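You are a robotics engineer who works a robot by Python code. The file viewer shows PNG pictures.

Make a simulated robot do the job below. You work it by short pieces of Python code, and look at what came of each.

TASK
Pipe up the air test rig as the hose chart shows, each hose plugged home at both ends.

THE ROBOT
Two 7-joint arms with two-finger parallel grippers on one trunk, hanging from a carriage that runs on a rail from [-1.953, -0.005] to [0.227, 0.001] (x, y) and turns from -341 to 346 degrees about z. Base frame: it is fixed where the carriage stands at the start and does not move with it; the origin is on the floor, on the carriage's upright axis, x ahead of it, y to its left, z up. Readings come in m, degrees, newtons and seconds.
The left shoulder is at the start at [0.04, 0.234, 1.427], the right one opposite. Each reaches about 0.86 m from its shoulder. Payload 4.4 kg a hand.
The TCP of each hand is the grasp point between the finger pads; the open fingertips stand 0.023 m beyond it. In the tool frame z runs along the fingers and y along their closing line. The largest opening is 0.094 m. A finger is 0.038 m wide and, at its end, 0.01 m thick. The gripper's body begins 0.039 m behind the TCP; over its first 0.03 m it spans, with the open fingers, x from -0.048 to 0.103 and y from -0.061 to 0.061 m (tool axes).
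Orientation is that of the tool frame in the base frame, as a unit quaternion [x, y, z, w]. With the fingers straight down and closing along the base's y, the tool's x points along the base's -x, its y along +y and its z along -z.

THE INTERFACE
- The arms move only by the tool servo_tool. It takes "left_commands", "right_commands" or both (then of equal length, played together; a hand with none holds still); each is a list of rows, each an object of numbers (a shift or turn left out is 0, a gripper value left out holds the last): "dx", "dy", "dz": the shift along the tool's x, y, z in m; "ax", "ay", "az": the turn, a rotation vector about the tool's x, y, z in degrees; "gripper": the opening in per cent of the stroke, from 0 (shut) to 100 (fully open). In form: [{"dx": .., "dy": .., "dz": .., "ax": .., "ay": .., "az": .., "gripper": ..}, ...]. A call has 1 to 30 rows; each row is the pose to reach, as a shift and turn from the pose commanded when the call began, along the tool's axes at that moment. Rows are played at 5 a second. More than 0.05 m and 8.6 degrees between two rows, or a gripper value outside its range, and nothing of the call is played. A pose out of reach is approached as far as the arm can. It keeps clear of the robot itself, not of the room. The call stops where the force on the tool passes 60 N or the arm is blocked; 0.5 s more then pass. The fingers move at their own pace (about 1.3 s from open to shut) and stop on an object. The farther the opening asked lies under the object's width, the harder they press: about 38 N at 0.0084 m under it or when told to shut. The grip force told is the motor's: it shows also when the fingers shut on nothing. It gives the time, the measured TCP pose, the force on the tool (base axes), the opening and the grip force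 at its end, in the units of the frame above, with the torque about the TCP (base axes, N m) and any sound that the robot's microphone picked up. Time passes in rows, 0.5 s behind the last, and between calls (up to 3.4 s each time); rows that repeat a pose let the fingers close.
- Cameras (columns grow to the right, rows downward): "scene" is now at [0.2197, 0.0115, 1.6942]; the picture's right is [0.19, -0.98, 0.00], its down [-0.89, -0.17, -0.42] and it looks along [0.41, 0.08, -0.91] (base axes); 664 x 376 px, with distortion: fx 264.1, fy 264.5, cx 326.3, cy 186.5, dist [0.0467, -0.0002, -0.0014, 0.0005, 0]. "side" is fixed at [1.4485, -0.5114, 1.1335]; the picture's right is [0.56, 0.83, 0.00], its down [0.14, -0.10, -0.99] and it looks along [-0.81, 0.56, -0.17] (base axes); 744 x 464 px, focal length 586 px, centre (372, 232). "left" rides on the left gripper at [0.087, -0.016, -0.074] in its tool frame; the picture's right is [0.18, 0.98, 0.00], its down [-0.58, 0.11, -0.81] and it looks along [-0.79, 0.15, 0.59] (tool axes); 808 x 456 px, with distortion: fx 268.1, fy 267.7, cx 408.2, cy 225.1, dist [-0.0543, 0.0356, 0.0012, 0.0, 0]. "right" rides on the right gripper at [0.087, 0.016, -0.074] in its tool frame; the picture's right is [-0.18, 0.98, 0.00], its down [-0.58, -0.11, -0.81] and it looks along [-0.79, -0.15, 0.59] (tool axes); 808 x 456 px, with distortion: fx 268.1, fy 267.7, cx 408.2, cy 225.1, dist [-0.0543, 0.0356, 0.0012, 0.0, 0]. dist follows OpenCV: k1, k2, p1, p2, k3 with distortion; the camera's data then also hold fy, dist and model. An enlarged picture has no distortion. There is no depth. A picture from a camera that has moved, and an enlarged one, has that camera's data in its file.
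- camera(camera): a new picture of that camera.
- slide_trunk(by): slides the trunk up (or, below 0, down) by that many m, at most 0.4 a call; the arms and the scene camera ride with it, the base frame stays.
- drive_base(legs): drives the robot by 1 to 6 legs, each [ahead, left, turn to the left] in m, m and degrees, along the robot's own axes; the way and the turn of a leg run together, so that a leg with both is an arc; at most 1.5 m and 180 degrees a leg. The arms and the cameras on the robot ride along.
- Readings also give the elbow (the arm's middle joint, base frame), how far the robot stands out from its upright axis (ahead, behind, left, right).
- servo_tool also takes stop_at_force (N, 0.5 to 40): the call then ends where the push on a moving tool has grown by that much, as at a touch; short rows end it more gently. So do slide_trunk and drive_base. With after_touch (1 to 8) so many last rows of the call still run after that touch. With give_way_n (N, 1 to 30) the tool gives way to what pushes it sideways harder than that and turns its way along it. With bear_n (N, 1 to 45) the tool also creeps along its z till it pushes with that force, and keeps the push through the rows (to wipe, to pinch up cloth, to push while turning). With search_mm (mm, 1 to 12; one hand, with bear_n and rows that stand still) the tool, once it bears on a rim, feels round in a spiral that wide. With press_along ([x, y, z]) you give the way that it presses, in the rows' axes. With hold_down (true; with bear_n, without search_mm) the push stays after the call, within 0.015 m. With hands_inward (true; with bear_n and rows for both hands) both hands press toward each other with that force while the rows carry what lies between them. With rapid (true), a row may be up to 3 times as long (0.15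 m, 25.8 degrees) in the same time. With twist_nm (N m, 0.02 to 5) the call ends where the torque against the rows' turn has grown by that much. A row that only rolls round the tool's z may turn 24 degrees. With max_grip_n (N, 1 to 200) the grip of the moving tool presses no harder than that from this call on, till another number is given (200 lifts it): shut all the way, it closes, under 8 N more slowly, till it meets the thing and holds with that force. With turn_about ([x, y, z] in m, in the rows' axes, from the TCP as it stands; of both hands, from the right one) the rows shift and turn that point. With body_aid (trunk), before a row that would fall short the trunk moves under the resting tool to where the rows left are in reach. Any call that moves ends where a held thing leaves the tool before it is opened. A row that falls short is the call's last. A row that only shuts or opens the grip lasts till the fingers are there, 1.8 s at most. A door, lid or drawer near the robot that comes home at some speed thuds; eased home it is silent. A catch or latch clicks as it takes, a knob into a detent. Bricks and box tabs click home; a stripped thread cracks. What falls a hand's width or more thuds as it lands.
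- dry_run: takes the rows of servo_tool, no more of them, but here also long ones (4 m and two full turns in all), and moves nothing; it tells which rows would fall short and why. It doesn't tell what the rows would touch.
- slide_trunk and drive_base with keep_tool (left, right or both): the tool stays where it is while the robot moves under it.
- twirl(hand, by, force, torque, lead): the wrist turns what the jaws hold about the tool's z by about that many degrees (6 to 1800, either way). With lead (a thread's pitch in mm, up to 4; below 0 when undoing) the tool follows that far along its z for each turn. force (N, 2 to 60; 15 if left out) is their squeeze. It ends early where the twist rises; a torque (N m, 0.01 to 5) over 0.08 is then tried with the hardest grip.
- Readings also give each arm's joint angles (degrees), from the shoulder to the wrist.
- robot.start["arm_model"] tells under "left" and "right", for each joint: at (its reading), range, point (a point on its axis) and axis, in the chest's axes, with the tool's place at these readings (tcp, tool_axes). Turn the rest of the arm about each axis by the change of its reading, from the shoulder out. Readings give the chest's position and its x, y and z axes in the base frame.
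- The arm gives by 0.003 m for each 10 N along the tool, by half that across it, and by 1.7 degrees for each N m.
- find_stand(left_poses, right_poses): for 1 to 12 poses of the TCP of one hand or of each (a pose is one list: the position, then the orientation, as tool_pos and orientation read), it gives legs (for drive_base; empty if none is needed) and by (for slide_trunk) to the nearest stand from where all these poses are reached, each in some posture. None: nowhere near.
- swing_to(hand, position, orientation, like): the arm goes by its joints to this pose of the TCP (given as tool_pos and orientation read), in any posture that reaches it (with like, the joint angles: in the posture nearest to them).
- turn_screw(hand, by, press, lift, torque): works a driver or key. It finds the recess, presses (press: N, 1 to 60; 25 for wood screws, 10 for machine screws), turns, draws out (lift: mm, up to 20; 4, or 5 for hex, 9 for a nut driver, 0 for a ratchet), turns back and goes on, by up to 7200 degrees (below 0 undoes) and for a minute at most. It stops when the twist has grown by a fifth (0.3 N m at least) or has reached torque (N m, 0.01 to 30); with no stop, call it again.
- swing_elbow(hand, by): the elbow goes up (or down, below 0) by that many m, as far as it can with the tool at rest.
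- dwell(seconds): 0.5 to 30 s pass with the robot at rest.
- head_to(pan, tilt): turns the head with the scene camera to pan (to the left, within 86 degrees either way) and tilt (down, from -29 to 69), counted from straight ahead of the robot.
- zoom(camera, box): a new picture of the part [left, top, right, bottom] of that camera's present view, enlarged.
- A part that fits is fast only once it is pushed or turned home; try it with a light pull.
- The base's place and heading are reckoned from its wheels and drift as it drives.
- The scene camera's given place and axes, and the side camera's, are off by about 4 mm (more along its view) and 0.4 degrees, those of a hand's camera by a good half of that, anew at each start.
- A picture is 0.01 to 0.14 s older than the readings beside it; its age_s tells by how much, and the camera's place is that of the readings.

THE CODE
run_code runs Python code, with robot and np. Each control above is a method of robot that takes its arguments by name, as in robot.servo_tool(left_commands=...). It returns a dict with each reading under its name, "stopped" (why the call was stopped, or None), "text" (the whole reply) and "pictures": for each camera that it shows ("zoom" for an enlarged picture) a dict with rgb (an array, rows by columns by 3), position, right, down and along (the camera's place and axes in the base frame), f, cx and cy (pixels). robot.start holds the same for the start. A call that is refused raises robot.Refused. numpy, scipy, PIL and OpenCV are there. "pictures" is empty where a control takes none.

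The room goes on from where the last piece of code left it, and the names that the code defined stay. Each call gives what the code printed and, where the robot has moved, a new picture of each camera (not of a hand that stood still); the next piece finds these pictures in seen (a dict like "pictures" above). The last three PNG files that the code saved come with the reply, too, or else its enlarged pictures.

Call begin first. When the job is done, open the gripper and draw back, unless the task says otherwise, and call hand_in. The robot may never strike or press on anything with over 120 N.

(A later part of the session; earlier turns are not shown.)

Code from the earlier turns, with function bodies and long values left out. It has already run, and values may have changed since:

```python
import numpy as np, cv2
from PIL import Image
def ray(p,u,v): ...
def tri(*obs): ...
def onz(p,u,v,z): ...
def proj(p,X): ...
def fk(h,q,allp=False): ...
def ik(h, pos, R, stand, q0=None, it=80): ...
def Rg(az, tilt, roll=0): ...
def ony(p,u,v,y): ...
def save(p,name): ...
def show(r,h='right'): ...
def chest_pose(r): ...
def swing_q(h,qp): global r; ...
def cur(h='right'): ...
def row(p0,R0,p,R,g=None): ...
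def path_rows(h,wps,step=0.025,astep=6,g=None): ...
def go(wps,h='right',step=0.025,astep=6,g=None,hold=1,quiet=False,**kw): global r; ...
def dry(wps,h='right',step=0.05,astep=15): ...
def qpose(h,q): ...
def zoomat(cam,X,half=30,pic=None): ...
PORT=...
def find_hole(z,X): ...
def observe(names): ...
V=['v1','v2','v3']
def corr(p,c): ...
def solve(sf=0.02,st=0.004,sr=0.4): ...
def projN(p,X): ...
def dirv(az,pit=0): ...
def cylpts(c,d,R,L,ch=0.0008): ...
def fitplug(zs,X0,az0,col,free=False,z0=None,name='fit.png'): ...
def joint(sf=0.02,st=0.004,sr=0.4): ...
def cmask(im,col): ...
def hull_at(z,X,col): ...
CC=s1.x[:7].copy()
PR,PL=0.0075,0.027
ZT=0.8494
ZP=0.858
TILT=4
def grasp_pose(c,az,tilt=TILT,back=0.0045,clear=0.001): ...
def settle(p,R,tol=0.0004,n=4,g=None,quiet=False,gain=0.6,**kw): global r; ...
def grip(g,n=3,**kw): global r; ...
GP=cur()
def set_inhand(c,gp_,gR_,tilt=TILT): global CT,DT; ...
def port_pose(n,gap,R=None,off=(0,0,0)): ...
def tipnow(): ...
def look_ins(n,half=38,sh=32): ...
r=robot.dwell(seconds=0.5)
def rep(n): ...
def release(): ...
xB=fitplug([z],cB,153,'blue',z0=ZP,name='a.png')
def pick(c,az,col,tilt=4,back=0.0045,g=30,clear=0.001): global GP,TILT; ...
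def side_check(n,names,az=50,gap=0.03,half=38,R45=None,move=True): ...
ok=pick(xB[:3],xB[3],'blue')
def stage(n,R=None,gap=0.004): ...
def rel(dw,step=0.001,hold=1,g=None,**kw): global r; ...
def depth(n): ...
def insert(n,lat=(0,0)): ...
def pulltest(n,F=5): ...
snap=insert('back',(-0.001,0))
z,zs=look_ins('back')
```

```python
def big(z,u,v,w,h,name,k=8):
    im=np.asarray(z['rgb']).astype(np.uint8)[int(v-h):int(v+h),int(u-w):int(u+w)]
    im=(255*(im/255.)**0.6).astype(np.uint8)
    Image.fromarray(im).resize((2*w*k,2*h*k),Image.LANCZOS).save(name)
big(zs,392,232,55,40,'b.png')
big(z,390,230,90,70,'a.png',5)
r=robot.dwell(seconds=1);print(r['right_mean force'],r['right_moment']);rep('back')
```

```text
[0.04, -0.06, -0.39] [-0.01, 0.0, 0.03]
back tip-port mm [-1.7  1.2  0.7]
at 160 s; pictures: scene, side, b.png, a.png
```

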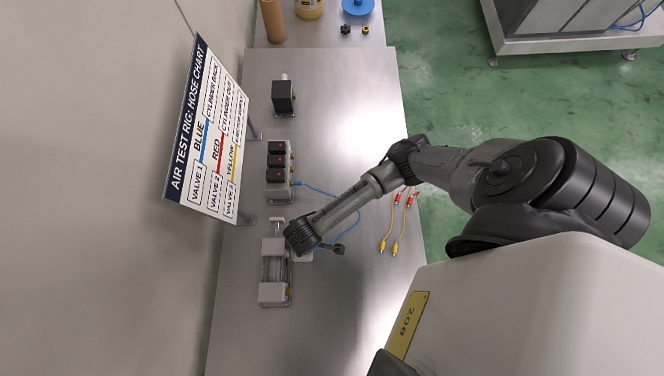

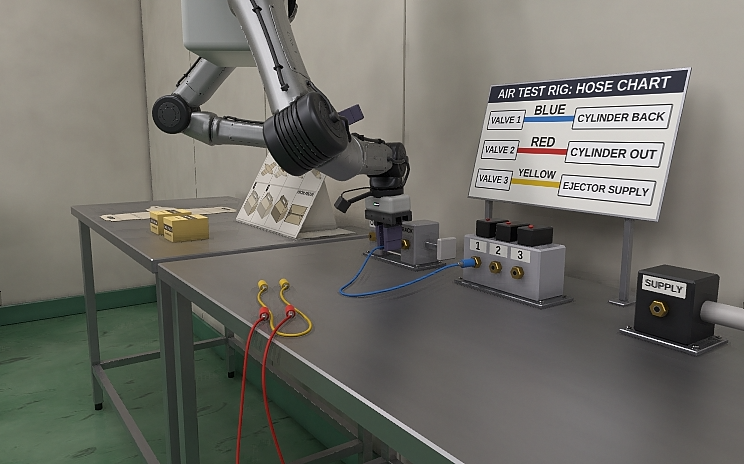

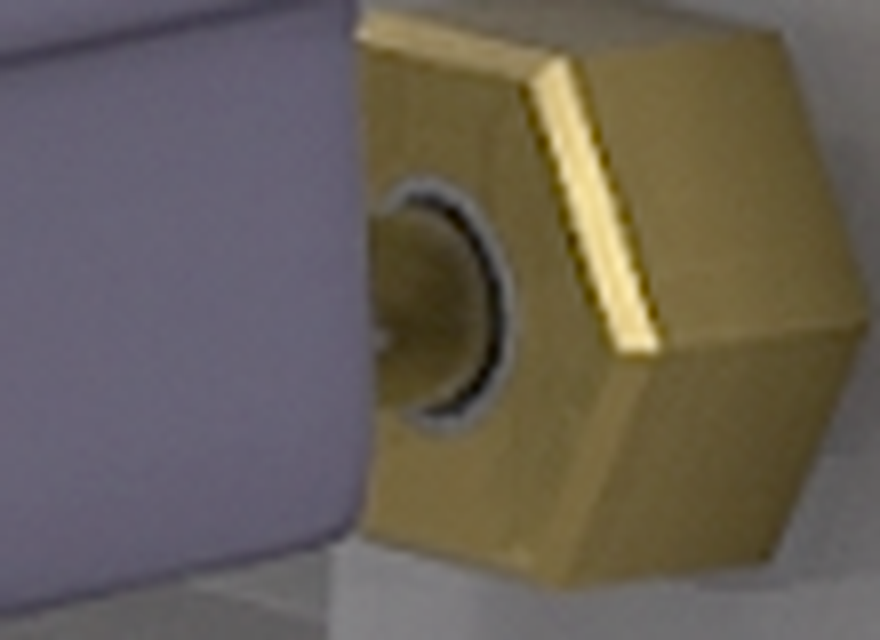

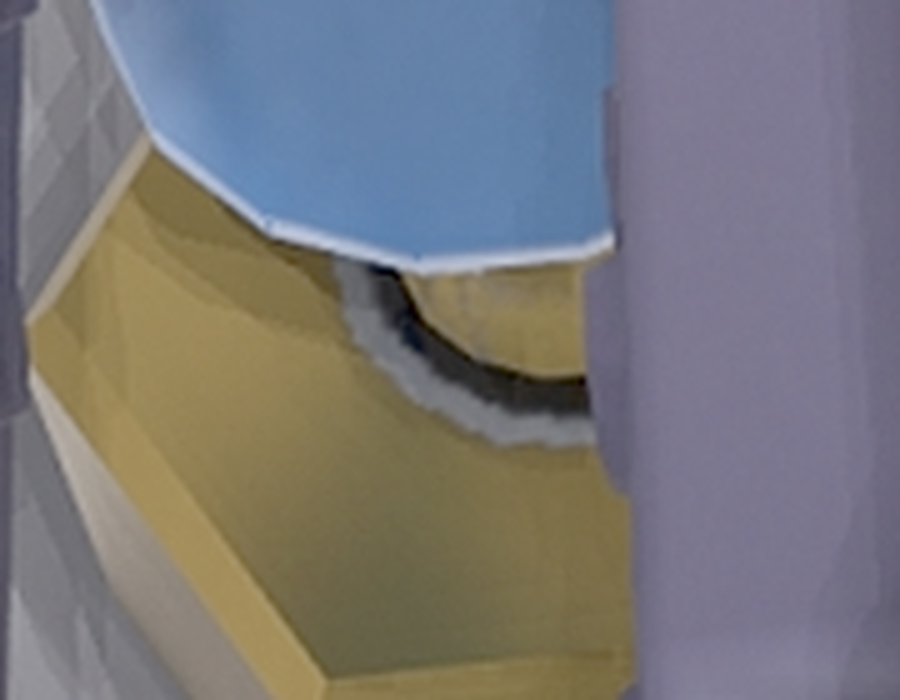

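```python
def push_home(n,first=0.009,lat=(0,0)):
    snap=rel([lat[0],first,lat[1]],step=0.0007,stop_at_force=20,hold=3);rep(n)
    for i in range(9):
        if snap or r['right_wrist_force'][1]<-24:break
        snap=rel([0,0.0015,0],step=0.0005,hold=3);rep(n)
    return snap
rel([0.0003,0.004,0.0007],step=0.0007,stop_at_force=9,hold=3);rep('back')
if depth('back')>0.003:
    snap=push_home('back');print('snap',snap)
    if snap:print('held',pulltest('back'))
z,zs=look_ins('back')
```

```text
stop False F [0.05, -4.57, -1.7] M [-0.12, -0.03, 0.01] w 0.0134 [] back tip-port mm [-1.7  4.6 -0.4]
  stop False F [0.19, -12.31, 1.04] M [-0.19, -0.02, 0.0] w 0.0134 [] back tip-port mm [-1.2  7.6  0.3]
  stop False F [0.36, -15.81, 2.39] M [-0.21, 0.03, -0.02] w 0.0134 [] back tip-port mm [-1.8  8.5  0.2]
  stop False F [-0.12, -11.62, 1.15] M [-0.15, 0.02, 0.03] w 0.0134 ['heard: snap'] back tip-port mm [ 0.3 12.2  0.7]
snap True
  stop False F [-0.36, -4.05, -2.04] M [-0.09, 0.02, -0.01] w 0.0134 [] back tip-port mm [ 0.2 12.2  0.7]
  stop False F [0.51, 2.44, -3.93] M [-0.09, -0.01, 0.05] w 0.0134 [] back tip-port mm [ 0.2 12.2  0.7]
  stop False F [0.44, 4.39, -4.87] M [-0.08, -0.05, 0.02] w 0.0134 [] back tip-port mm [ 0.1 12.2  0.8]
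  stop False F [0.45, 4.78, -2.91] M [0.01, -0.02, -0.01] w 0.0134 [] back tip-port mm [ 0.2 12.2  0.9]
  stop False F [0.47, 6.84, -3.66] M [0.0, -0.01, -0.03] w 0.0134 [] back tip-port mm [-2.2 12.2  1.1]
  stop False F [0.57, 3.12, -2.05] M [0.02, -0.02, 0.02] w 0.0134 [] back tip-port mm [-2.1 12.2  1.2]
held True
at 177 s; pictures: scene, right, side, a.png, b.png
```

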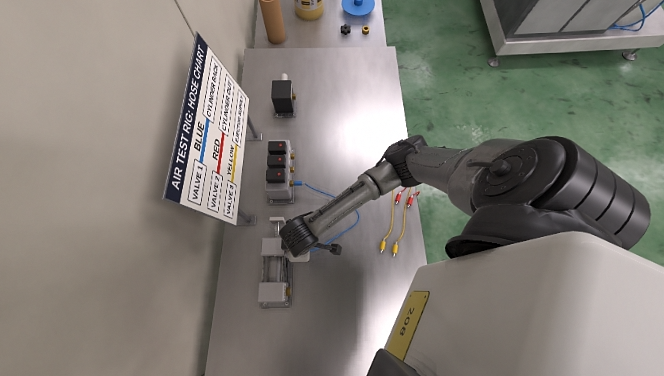

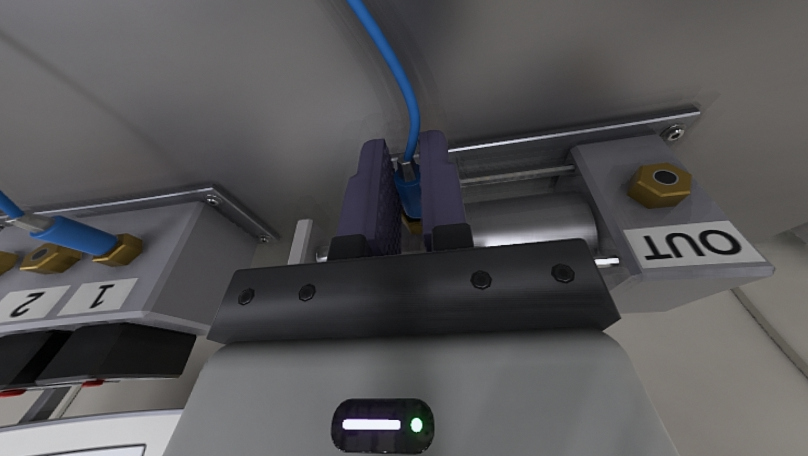

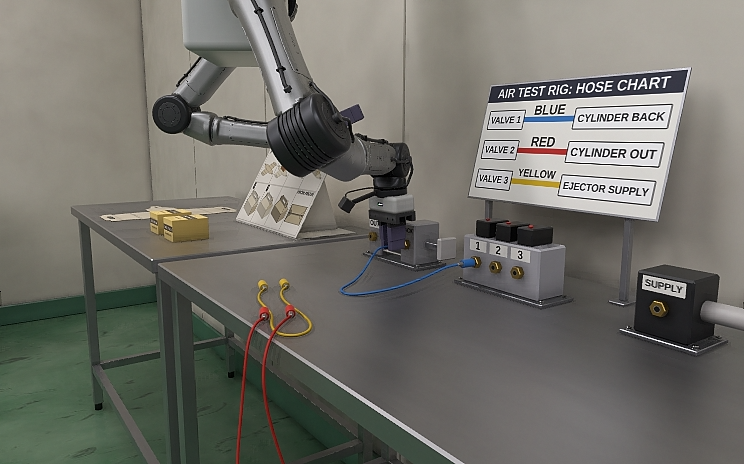

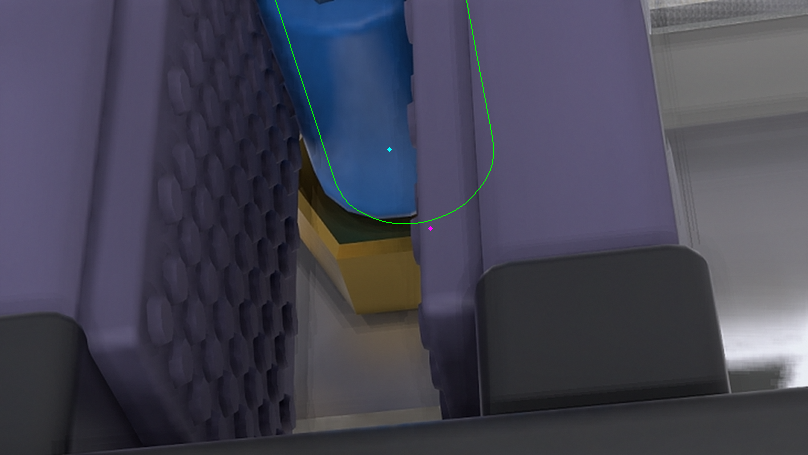

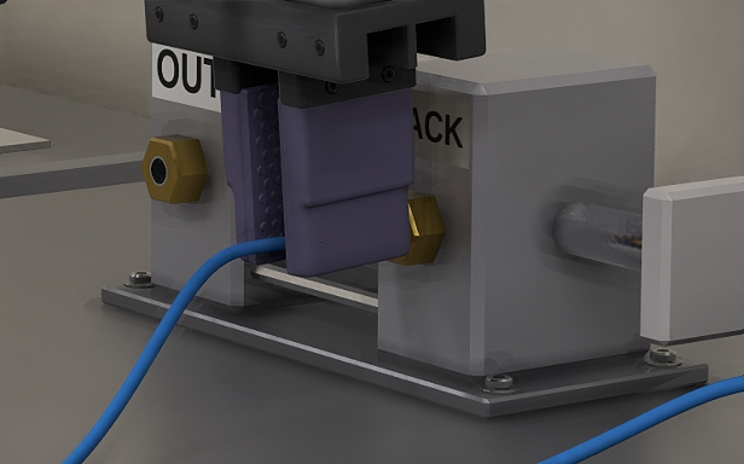

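```python
release()
zs=zoomat('side',PORT['back']+[0,-.01,0],38);save(zs,'c.png')
cRA=np.array([.645,-.112,ZP]);cRB=np.array([.633,-.151,ZP])
W=[([.52,.08,.99],Rg(115,0)),([.60,-.06,.98],Rg(150,-10)),([.615,-.115,.96],Rg(158,-12))]
dry(W);go(W,step=0.02,hold=3,g=30)
zR1=zoomat('right',(cRA+cRB)/2,70)
xRA=fitplug([zR1],cRA,158,'red',z0=ZP,name='a.png')
xRB=fitplug([zR1],cRB,158,'red',z0=ZP,name='b.png')
```

```text
stop: None | t 178.4 | pos [0.477, 0.213, 0.9166] q [-0.706, 0.708, 0.025, 0.026] F [-0.2, -0.1, 0.3] w 0.0266 gf 0.1
   joints [18.5, 31.0, -67.5, 107.4, 26.4, -82.5, 34.9] elbow [0.6452, -0.0726, 1.1272] base [0.2261, -0.0024, 58.9] chest [0.2211, 0.0007, 1.4446]
stop: None | t 180.2 | pos [0.4771, 0.1929, 0.9631] q [-0.706, 0.708, 0.025, 0.026] F [0.1, -0.6, -0.2] w 0.0266 gf 0.1
   joints [18.2, 34.5, -66.1, 117.4, 27.7, -88.8, 37.4] elbow [0.6615, -0.0911, 1.1405] base [0.2261, -0.0024, 58.9] chest [0.2211, 0.0007, 1.4446]
every row is in reach
stop: None | t 184.9 | pos [0.6145, -0.1147, 0.959] q [0.977, -0.188, 0.103, 0.023] F [-0.6, -0.3, 0.2] w 0.0283 gf 0.0
   joints [7.0, 79.2, -85.9, 129.8, 10.1, -63.1, -16.9] elbow [0.7584, -0.2611, 1.3434] base [0.2261, -0.0024, 58.9] chest [0.2211, 0.0007, 1.4446]
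red [  0.6463  -0.1113   0.858  155.9588   0.0248] rms mm 0.44
red [  0.6339  -0.1504   0.858  155.0236   0.042 ] rms mm 0.39
at 185 s; pictures: scene, right, side, c.png, a.png, b.png
```

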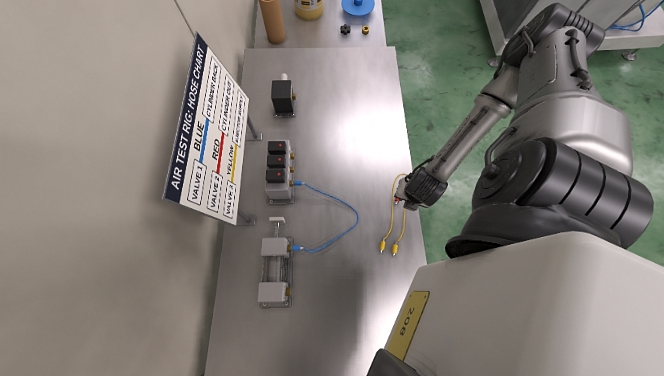

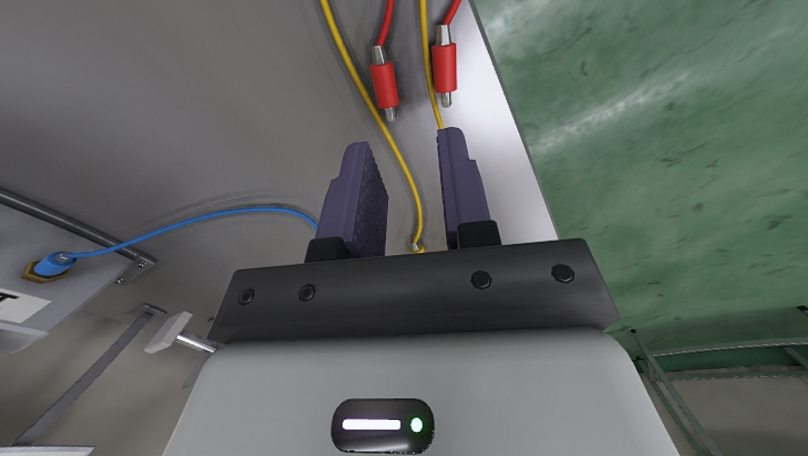

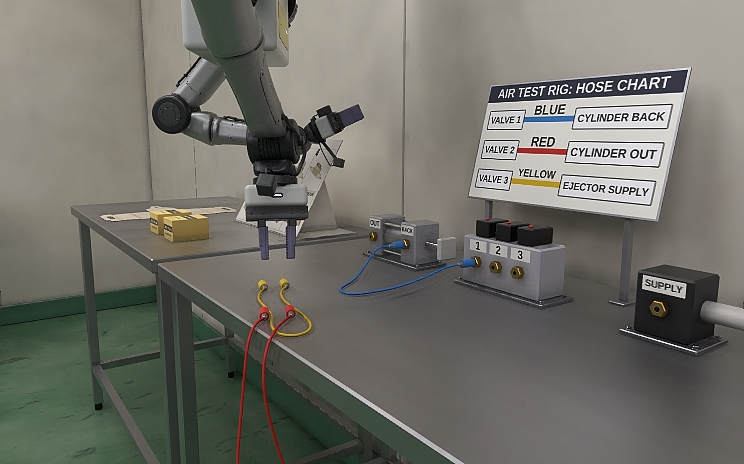

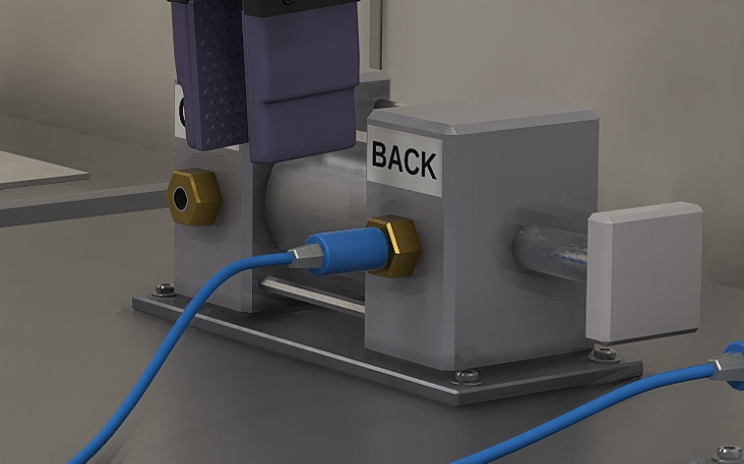

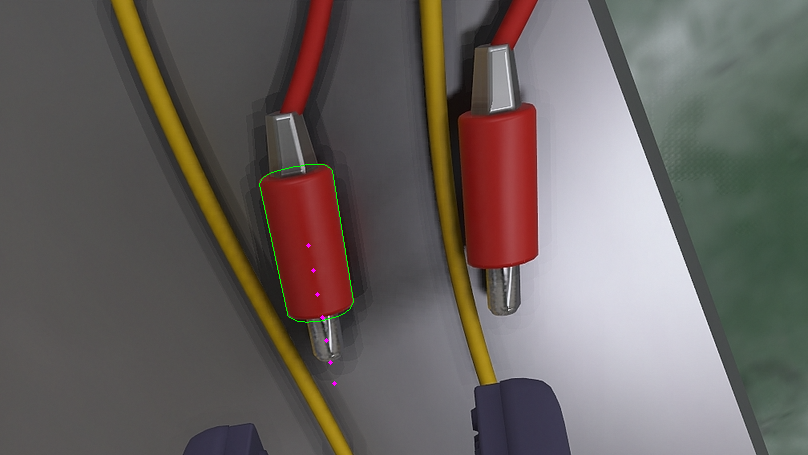

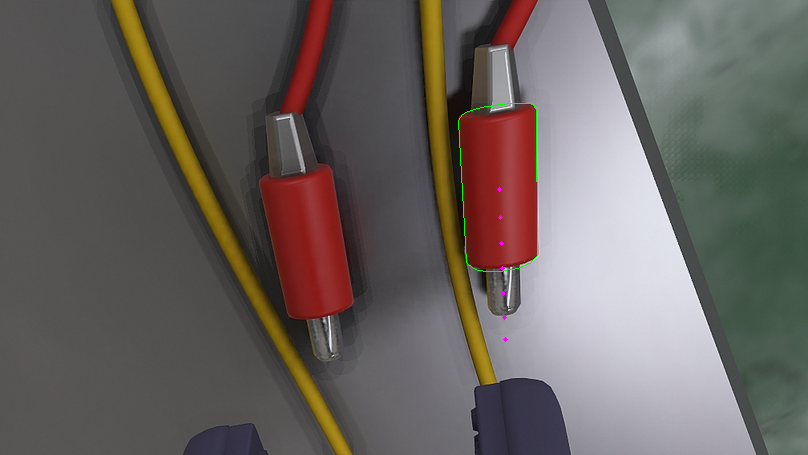

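```python
def topview(p,x0,x1,y0,y1,z=ZT+0.002,res=0.0004,c=None):
    q=corr(p,CC) if c is None else p
    xs=np.arange(x0,x1,res);ys=np.arange(y1,y0,-res);X,Y=np.meshgrid(xs,ys);Pw=np.stack([X,Y,np.full_like(X,z)],-1).reshape(-1,3)
    rr=Pw-q['position'];cc=np.c_[rr@q['right'],rr@q['down'],rr@q['along']];x=cc[:,0]/cc[:,2];y=cc[:,1]/cc[:,2]
    if 'dist' in q:
        k1,k2,p1,p2,k3=q['dist'];r2=x*x+y*y;f=1+k1*r2+k2*r2*r2
        x,y=x*f+2*p1*x*y+p2*(r2+2*x*x),y*f+p1*(r2+2*y*y)+2*p2*x*y
    u=(q['cx']+q['f']*x);v=(q['cy']+q.get('fy',q['f'])*y);u[cc[:,2]<0.01]=-1
    im=cv2.remap(np.asarray(p['rgb']).astype(np.uint8),u.reshape(X.shape).astype(np.float32),v.reshape(X.shape).astype(np.float32),cv2.INTER_LINEAR)
    st=0.02 if x1-x0<0.45 else 0.05
    for gx in np.arange(np.ceil(x0/st)*st,x1,st):
        i=int((gx-x0)/res);cv2.line(im,(i,0),(i,8),(0,255,0),1);cv2.putText(im,'%.2f'%gx,(i-14,20),0,0.35,(0,255,0),1)
        for gy in np.arange(np.ceil(y0/st)*st,y1,st):
            cv2.circle(im,(i,int((y1-gy)/res)),1,(0,255,0),-1)
    for gy in np.arange(np.ceil(y0/st)*st,y1,st):
        j=int((y1-gy)/res);cv2.putText(im,'%.2f'%gy,(0,j+4),0,0.35,(0,255,0),1)
    return im
go([([.57,-.10,1.0],Rg(158,-25))],step=0.02,hold=3)
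pz=robot.zoom(camera='right',box=[250,0,570,180])['pictures']['zoom']
Image.fromarray(topview(pz,.44,.78,-.21,0.0)).save('a.png')
```

```text
stop: None | t 186.4 | pos [0.5718, -0.0997, 1.0013] q [0.958, -0.186, 0.213, 0.039] F [0.7, 0.2, -1.0] w 0.0283 gf 0.0
   joints [7.7, 70.6, -89.1, 139.3, 3.5, -93.5, -12.1] elbow [0.7456, -0.2494, 1.294] base [0.2261, -0.0024, 58.9] chest [0.2201, -0.0005, 1.446]
at 186 s; pictures: scene, right, side, a.png
```

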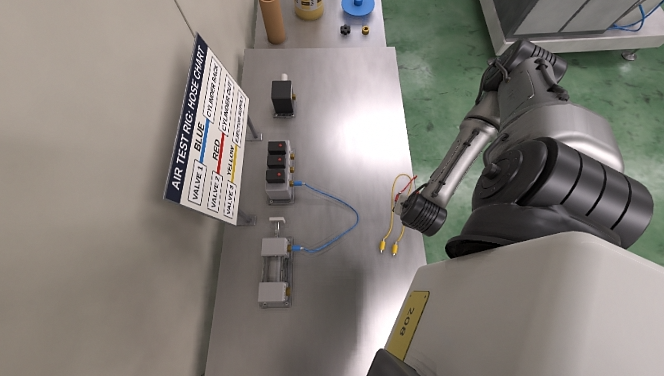

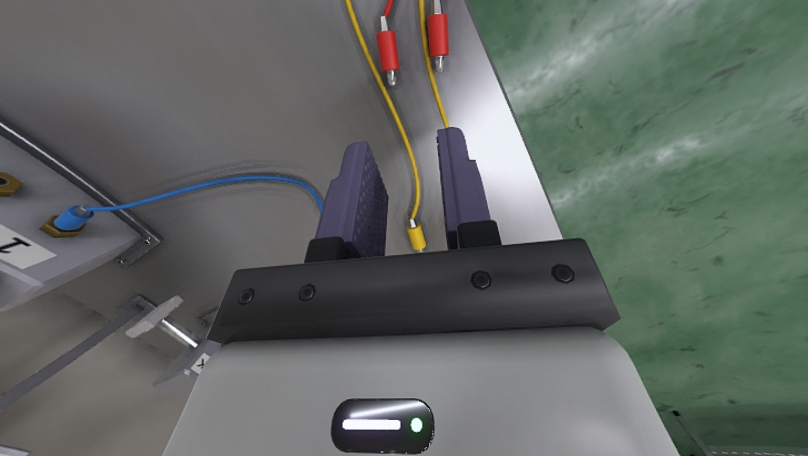

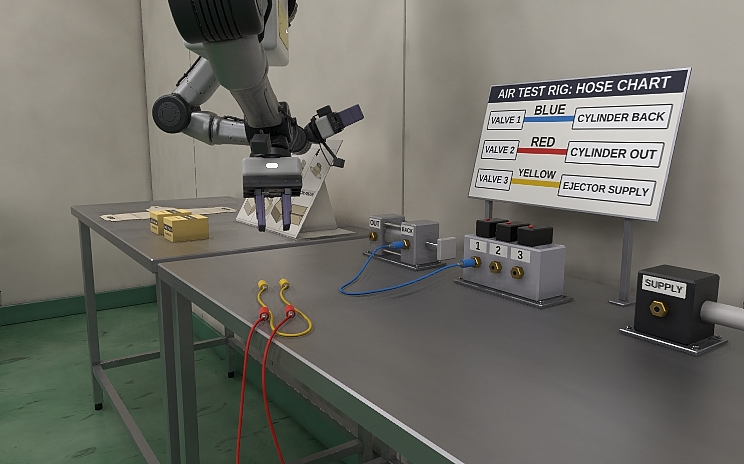

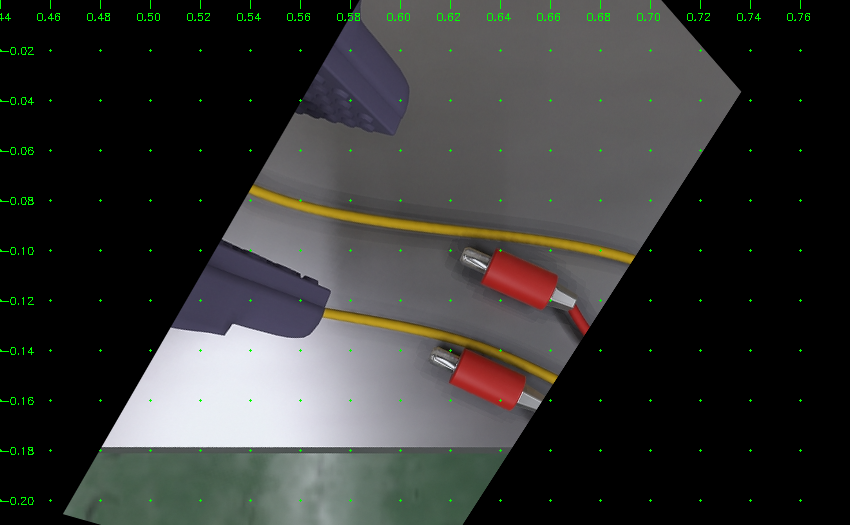

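```python
def sweep(x,y,az,dy,dx=0):
    R=Rg(az,0);zt=ZT+0.023+0.0012
    go([([x,y,zt+0.03],R)],step=0.015,hold=3,g=2)
    go([([x,y,zt+0.0005],R)],step=0.003,hold=2,stop_at_force=3)
    if r['stopped']:
        p,_=cur();go([(p+[0,0,.001],R)])
    p,_=cur()
    go([([x+dx,y+dy,max(zt,p[2]-0.0005)],R)],step=0.003,hold=1,stop_at_force=5)
    p,_=cur();go([(p+[0,-.004,.002],R),(p+[0,-.004,.04],R)],step=0.008)
sweep(.595,-.110,170,0.04)
go([([.615,-.105,.96],Rg(158,-12))],step=0.02,hold=3,g=26)
zR1=zoomat('right',(cRA+cRB)/2,75)
xRA=fitplug([zR1],xRA[:3],156,'red',z0=ZP,name='a.png')
Image.fromarray(topview(zR1,.54,.76,-.20,-0.04,res=0.0003)).save('b.png')
```

```text
stop: None | t 188.5 | pos [0.5942, -0.1091, 0.9039] q [0.996, -0.089, 0.001, -0.002] F [-0.4, 0.2, 0.5] w 0.0011 gf 0.1
   joints [9.2, 74.1, -90.4, 119.3, 11.9, -45.9, -29.4] elbow [0.7533, -0.253, 1.3172] base [0.2261, -0.0024, 58.9] chest [0.2202, -0.0004, 1.446]
stop: None | t 191.1 | pos [0.5937, -0.1115, 0.8727] q [0.996, -0.088, -0.001, 0.0] F [-0.3, -0.1, 0.8] w 0.0011 gf 0.1
   joints [8.6, 70.4, -90.5, 113.3, 12.0, -43.5, -29.7] elbow [0.7483, -0.2476, 1.2917] base [0.2261, -0.0024, 58.9] chest [0.2202, -0.0005, 1.446]
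stop: None | t 194.3 | pos [0.5956, -0.0701, 0.8741] q [0.996, -0.088, -0.001, 0.0] F [-0.5, 1.1, 0.4] w 0.0011 gf 0.0
   joints [12.7, 67.7, -89.6, 113.4, 18.0, -47.2, -33.8] elbow [0.746, -0.2271, 1.2776] base [0.2261, -0.0024, 58.9] chest [0.2202, -0.0005, 1.446]
stop: None | t 196.2 | pos [0.5953, -0.0733, 0.9138] q [0.996, -0.085, -0.001, 0.001] F [0.3, -0.9, 0.0] w 0.0011 gf 0.1
   joints [13.2, 72.7, -89.1, 121.2, 18.6, -50.0, -34.1] elbow [0.7559, -0.2386, 1.3075] base [0.2261, -0.0024, 58.9] chest [0.2201, -0.0004, 1.446]
stop: None | t 197.4 | pos [0.615, -0.1048, 0.96] q [0.976, -0.189, 0.106, 0.018] F [-0.8, -0.4, -0.7] w 0.0239 gf 0.1
   joints [9.2, 78.1, -87.1, 129.8, 10.4, -64.5, -16.8] elbow [0.7576, -0.2572, 1.3391] base [0.2261, -0.0024, 58.9] chest [0.2202, -0.0005, 1.446]
red [  0.6441  -0.1106   0.858  156.25     0.0377] rms mm 0.38
at 197 s; pictures: scene, right, side, a.png, b.png
```

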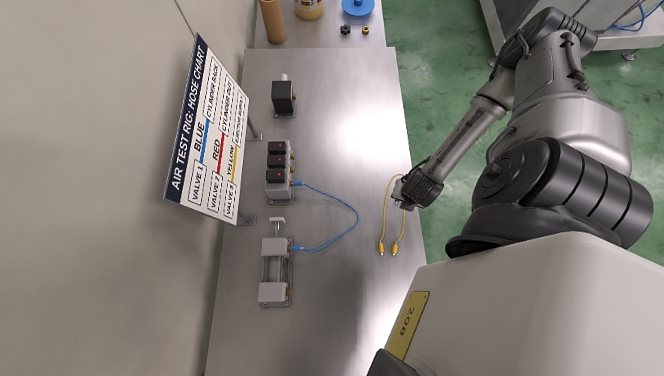

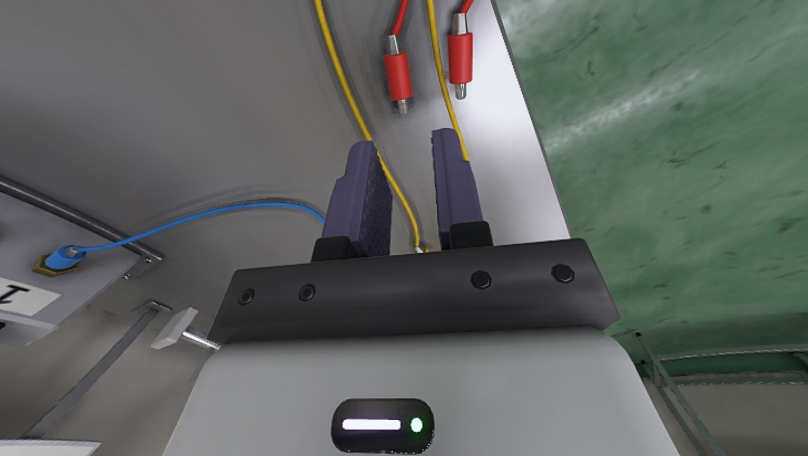

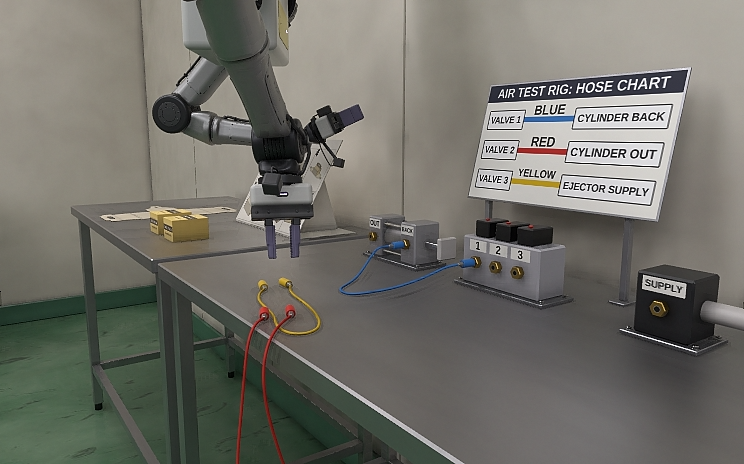

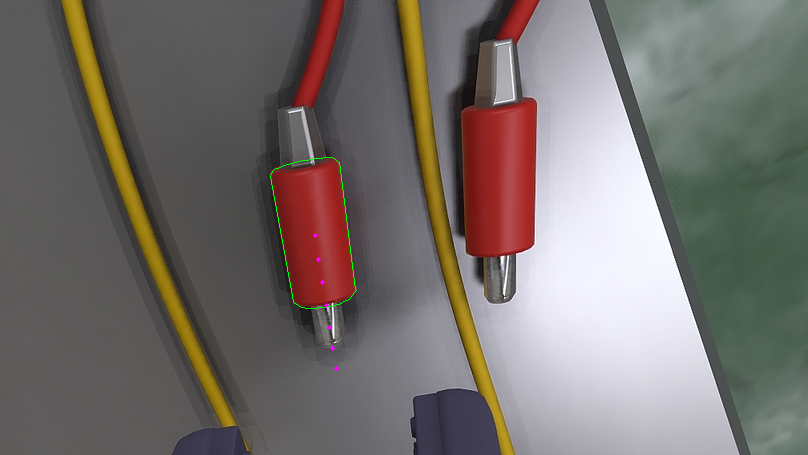

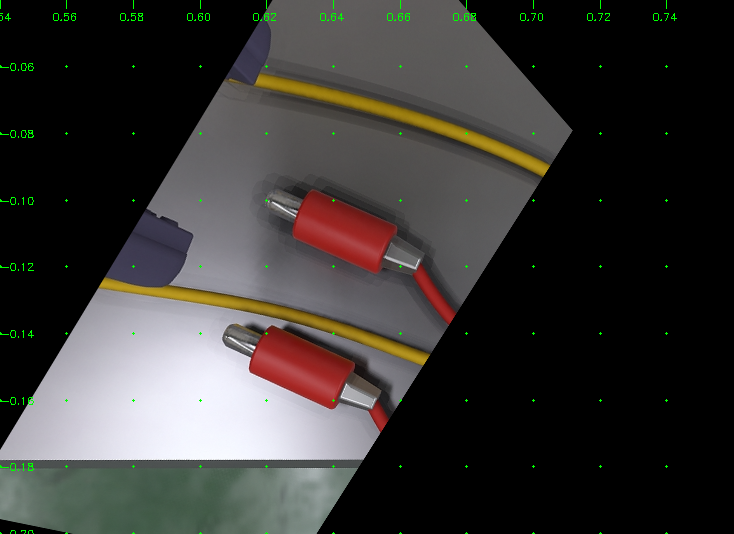

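```python
cRA=np.array([.6450,-.1110,ZP])
ok=pick(cRA,156,'red',tilt=5,back=0.0065,g=25)
print(ok)
if ok:
    p,R=cur()
    go([(p+[0,0,.03],R)],step=0.005)
    go([(np.array([.68,-.05,.92]),Rg(135,TILT))],step=0.006,astep=3)
zs=robot.zoom(camera='side',box=[200,250,400,400])['pictures']['zoom'];save(zs,'c.png')
```

```text
stop: None | t 199.5 | pos [0.6574, -0.1178, 0.8976] q [0.977, -0.21, -0.04, -0.006] F [-0.2, 0.6, 0.7] w 0.0239 gf 0.0
   joints [11.3, 78.5, -88.1, 110.8, 28.7, -30.9, -31.7] elbow [0.7611, -0.2548, 1.3431] base [0.2261, -0.0024, 58.9] chest [0.2202, -0.0005, 1.446]
red [  0.6453  -0.111    0.858  156.7864  -0.0468] rms mm 0.28
stop: None | t 201.7 | pos [0.6582, -0.1163, 0.8751] q [0.978, -0.204, -0.047, -0.009] F [-0.1, 0.1, 0.1] w 0.0239 gf 0.1
   joints [11.1, 75.6, -88.4, 106.3, 29.2, -28.5, -33.1] elbow [0.7575, -0.2503, 1.3249] base [0.2261, -0.0024, 58.9] chest [0.2202, -0.0005, 1.446]
settled [[0.2, 0.4, 0.1], [0.2, 0.4, 0.1]] [-0.0971  0.0892  0.1316] 0.21 F [0.6, 0.7, -0.1]
stop: None | t 204.6 | pos [0.658, -0.1164, 0.8751] q [0.978, -0.205, -0.041, -0.009] F [0.1, -0.3, 0.4] w 0.0134 gf 37.5
   joints [10.7, 75.5, -88.1, 106.6, 28.0, -29.1, -32.1] elbow [0.7575, -0.249, 1.321] base [0.2261, -0.0024, 58.9] chest [0.2202, -0.0005, 1.446]
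in hand [-0.0124  0.      0.0185] [-0.9962  0.      0.0872]
True
stop: None | t 206.3 | pos [0.6587, -0.1165, 0.9058] q [0.978, -0.205, -0.041, -0.008] F [-0.9, 0.3, -0.5] w 0.0134 gf 37.7
   joints [11.1, 79.7, -87.5, 112.2, 28.5, -30.8, -32.0] elbow [0.7591, -0.2588, 1.3501] base [0.2261, -0.0024, 58.9] chest [0.2202, -0.0005, 1.446]
stop: None | t 209.3 | pos [0.6784, -0.0513, 0.9194] q [0.923, -0.382, -0.041, -0.019] F [-0.3, -0.6, 0.2] w 0.0134 gf 38.1
   joints [15.0, 77.7, -81.5, 112.8, 38.6, -36.9, -18.9] elbow [0.7663, -0.245, 1.3396] base [0.2261, -0.0024, 58.9] chest [0.2201, -0.0005, 1.446]
at 210 s; pictures: scene, right, side, a.png, b.png, c.png
```

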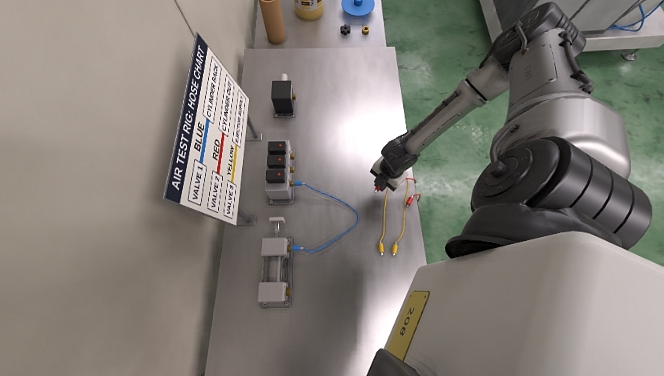

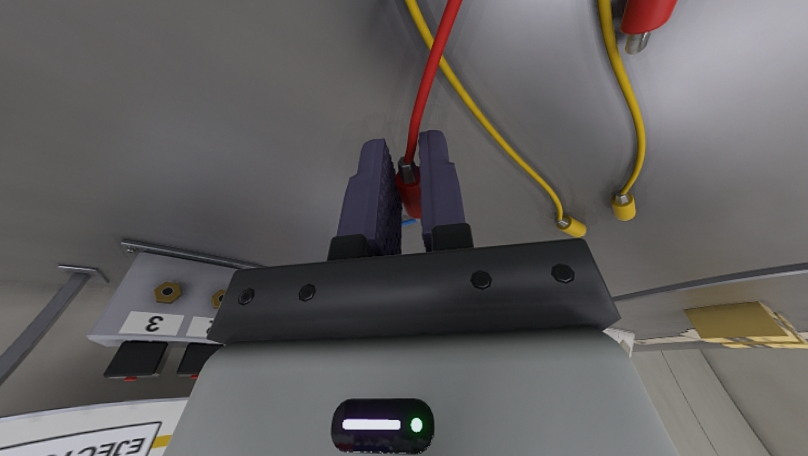

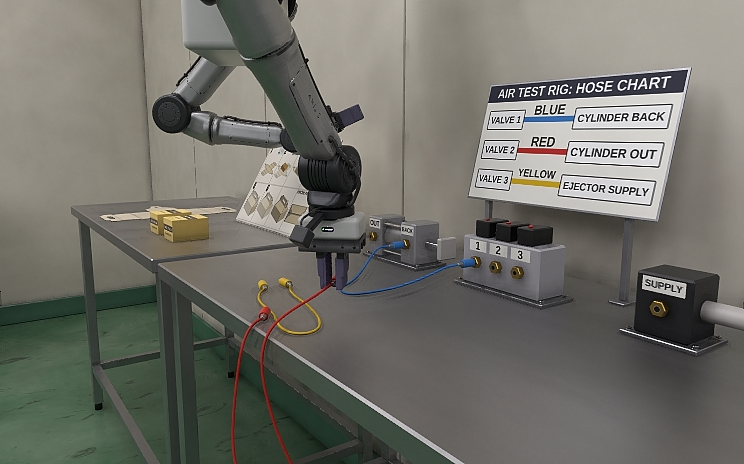

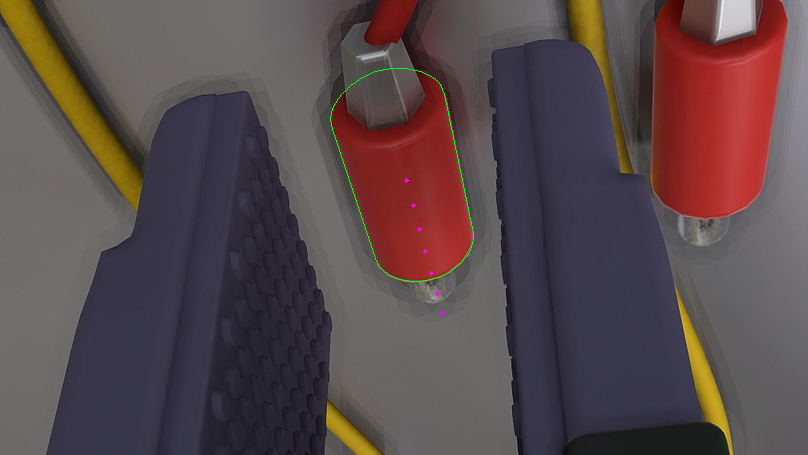

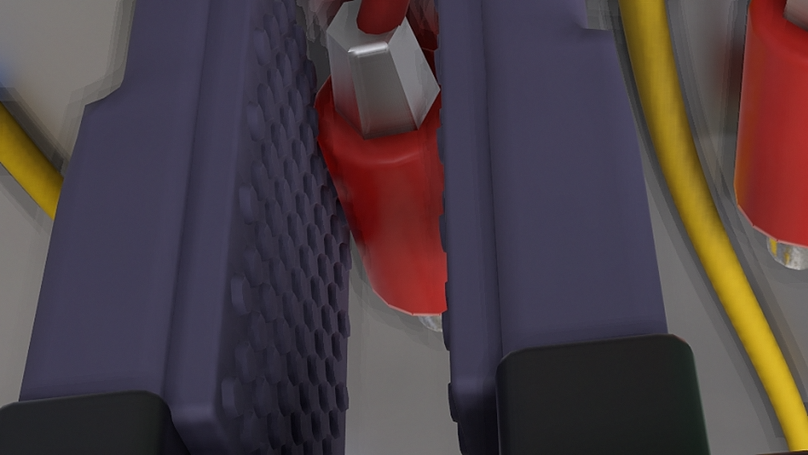

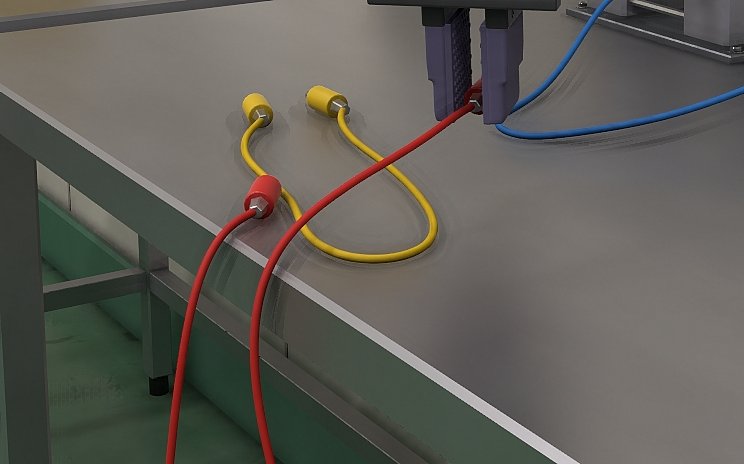

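```python
go([(np.array([.73,.02,.92]),Rg(108,TILT)),(np.array([.745,.08,.92]),Rg(95,TILT))],step=0.006,astep=3)
zs=robot.zoom(camera='side',box=[160,250,480,464])['pictures']['zoom'];save(zs,'c.png')
```

```text
stop: None | t 215.2 | pos [0.7461, 0.0801, 0.9204] q [0.736, -0.675, -0.032, -0.028] F [0.8, -0.3, -0.7] w 0.0134 gf 38.0
   joints [25.8, 66.2, -73.4, 99.9, 53.6, -48.7, 5.9] elbow [0.7701, -0.1858, 1.2929] base [0.2261, -0.0024, 58.9] chest [0.2202, 0.0005, 1.4473]
at 216 s; pictures: scene, right, side, c.png
```

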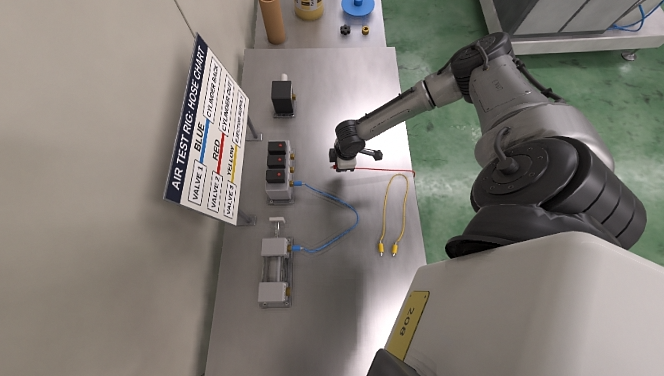

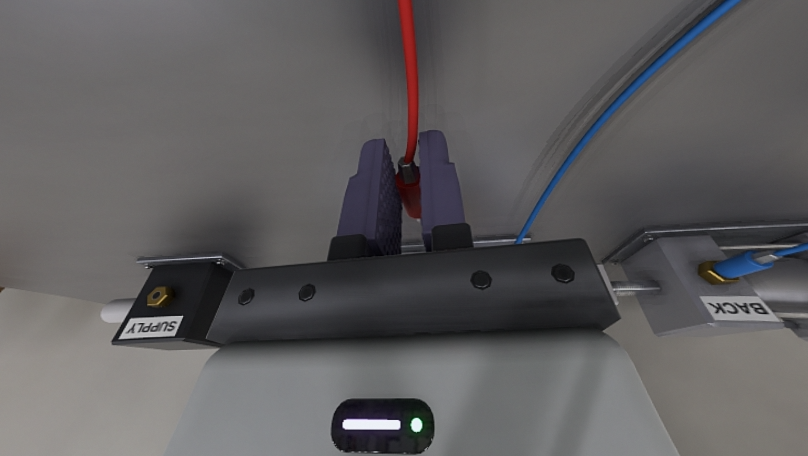

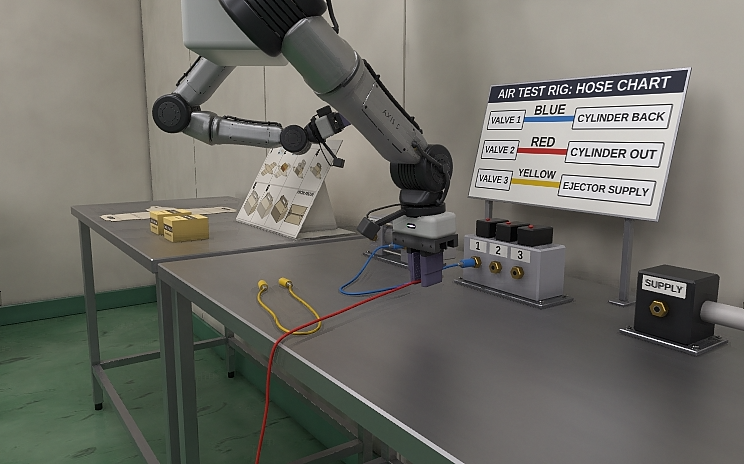

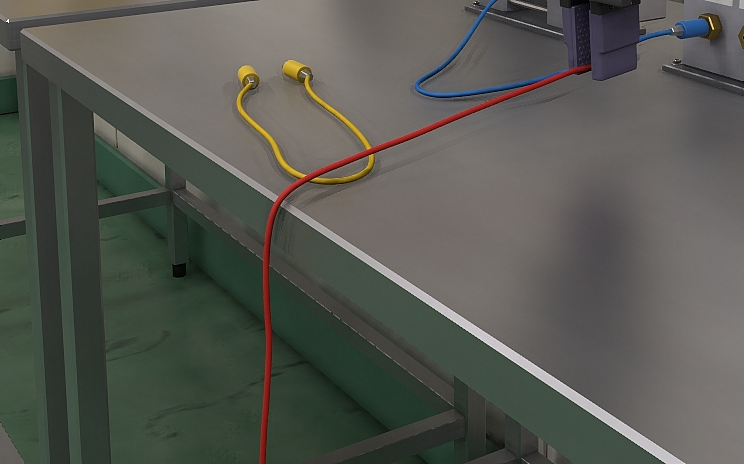

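```python
print([l for l in r['text'].split('\n') if 'heard' in l])
for n in V:PORT[n][2]=0.9009
pp,RR=port_pose('v2',0.045)
go([(pp,RR)],step=0.006,astep=3)
R45=Rg(55,TILT);p45,_=port_pose('v2',0.04,R45,off=(0.02,0,0))
go([(p45,R45)],step=0.006,astep=3,hold=3)
zs=side_check('v2',['v3','v2'],move=False)
z=zoomat('right',tipnow(),45);q=corr(z,CC)
im=np.ascontiguousarray(np.asarray(z['rgb']).astype(np.uint8));p,R=cur()
cv2.polylines(im,[cv2.convexHull(projN(q,cylpts(p+R@CT,R@DT,PR,PL)).astype(np.float32)).round().astype(np.int32)],True,(0,255,0),1);Image.fromarray(im).save('a.png')
```

```text
['heard: thud, thud']
stop: None | t 222.7 | pos [0.7368, 0.1563, 0.9185] q [0.709, -0.704, -0.031, -0.03] F [-0.3, 0.1, -0.2] w 0.0134 gf 38.6
   joints [30.5, 56.7, -71.3, 94.1, 53.3, -56.2, 10.4] elbow [0.7565, -0.1304, 1.2488] base [0.2261, -0.0024, 58.9] chest [0.2201, 0.0005, 1.4473]
stop: None | t 226.0 | pos [0.7348, 0.1692, 0.9179] q [-0.46, 0.887, 0.02, 0.039] F [-1.1, 0.4, -0.6] w 0.0134 gf 38.3
   joints [27.7, 54.0, -65.8, 94.1, 48.3, -61.4, 46.6] elbow [0.7509, -0.1289, 1.233] base [0.2261, -0.0024, 58.9] chest [0.2202, 0.0004, 1.444]
v3 ((519.5271606445312, 287.51934814453125), (27.990137100219727, 36.64905548095703), 163.3933563232422) [539.4139 266.5522]
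v2 ((386.61541748046875, 253.8911895751953), (26.13858985900879, 34.707061767578125), 166.1537322998047) [404.6966 232.6796]
offset px [-18.984   21.0893] mm/px 0.2964620025034257 3577.2
at 228 s; pictures: scene, right, side, b.png, c.png, a.png
```

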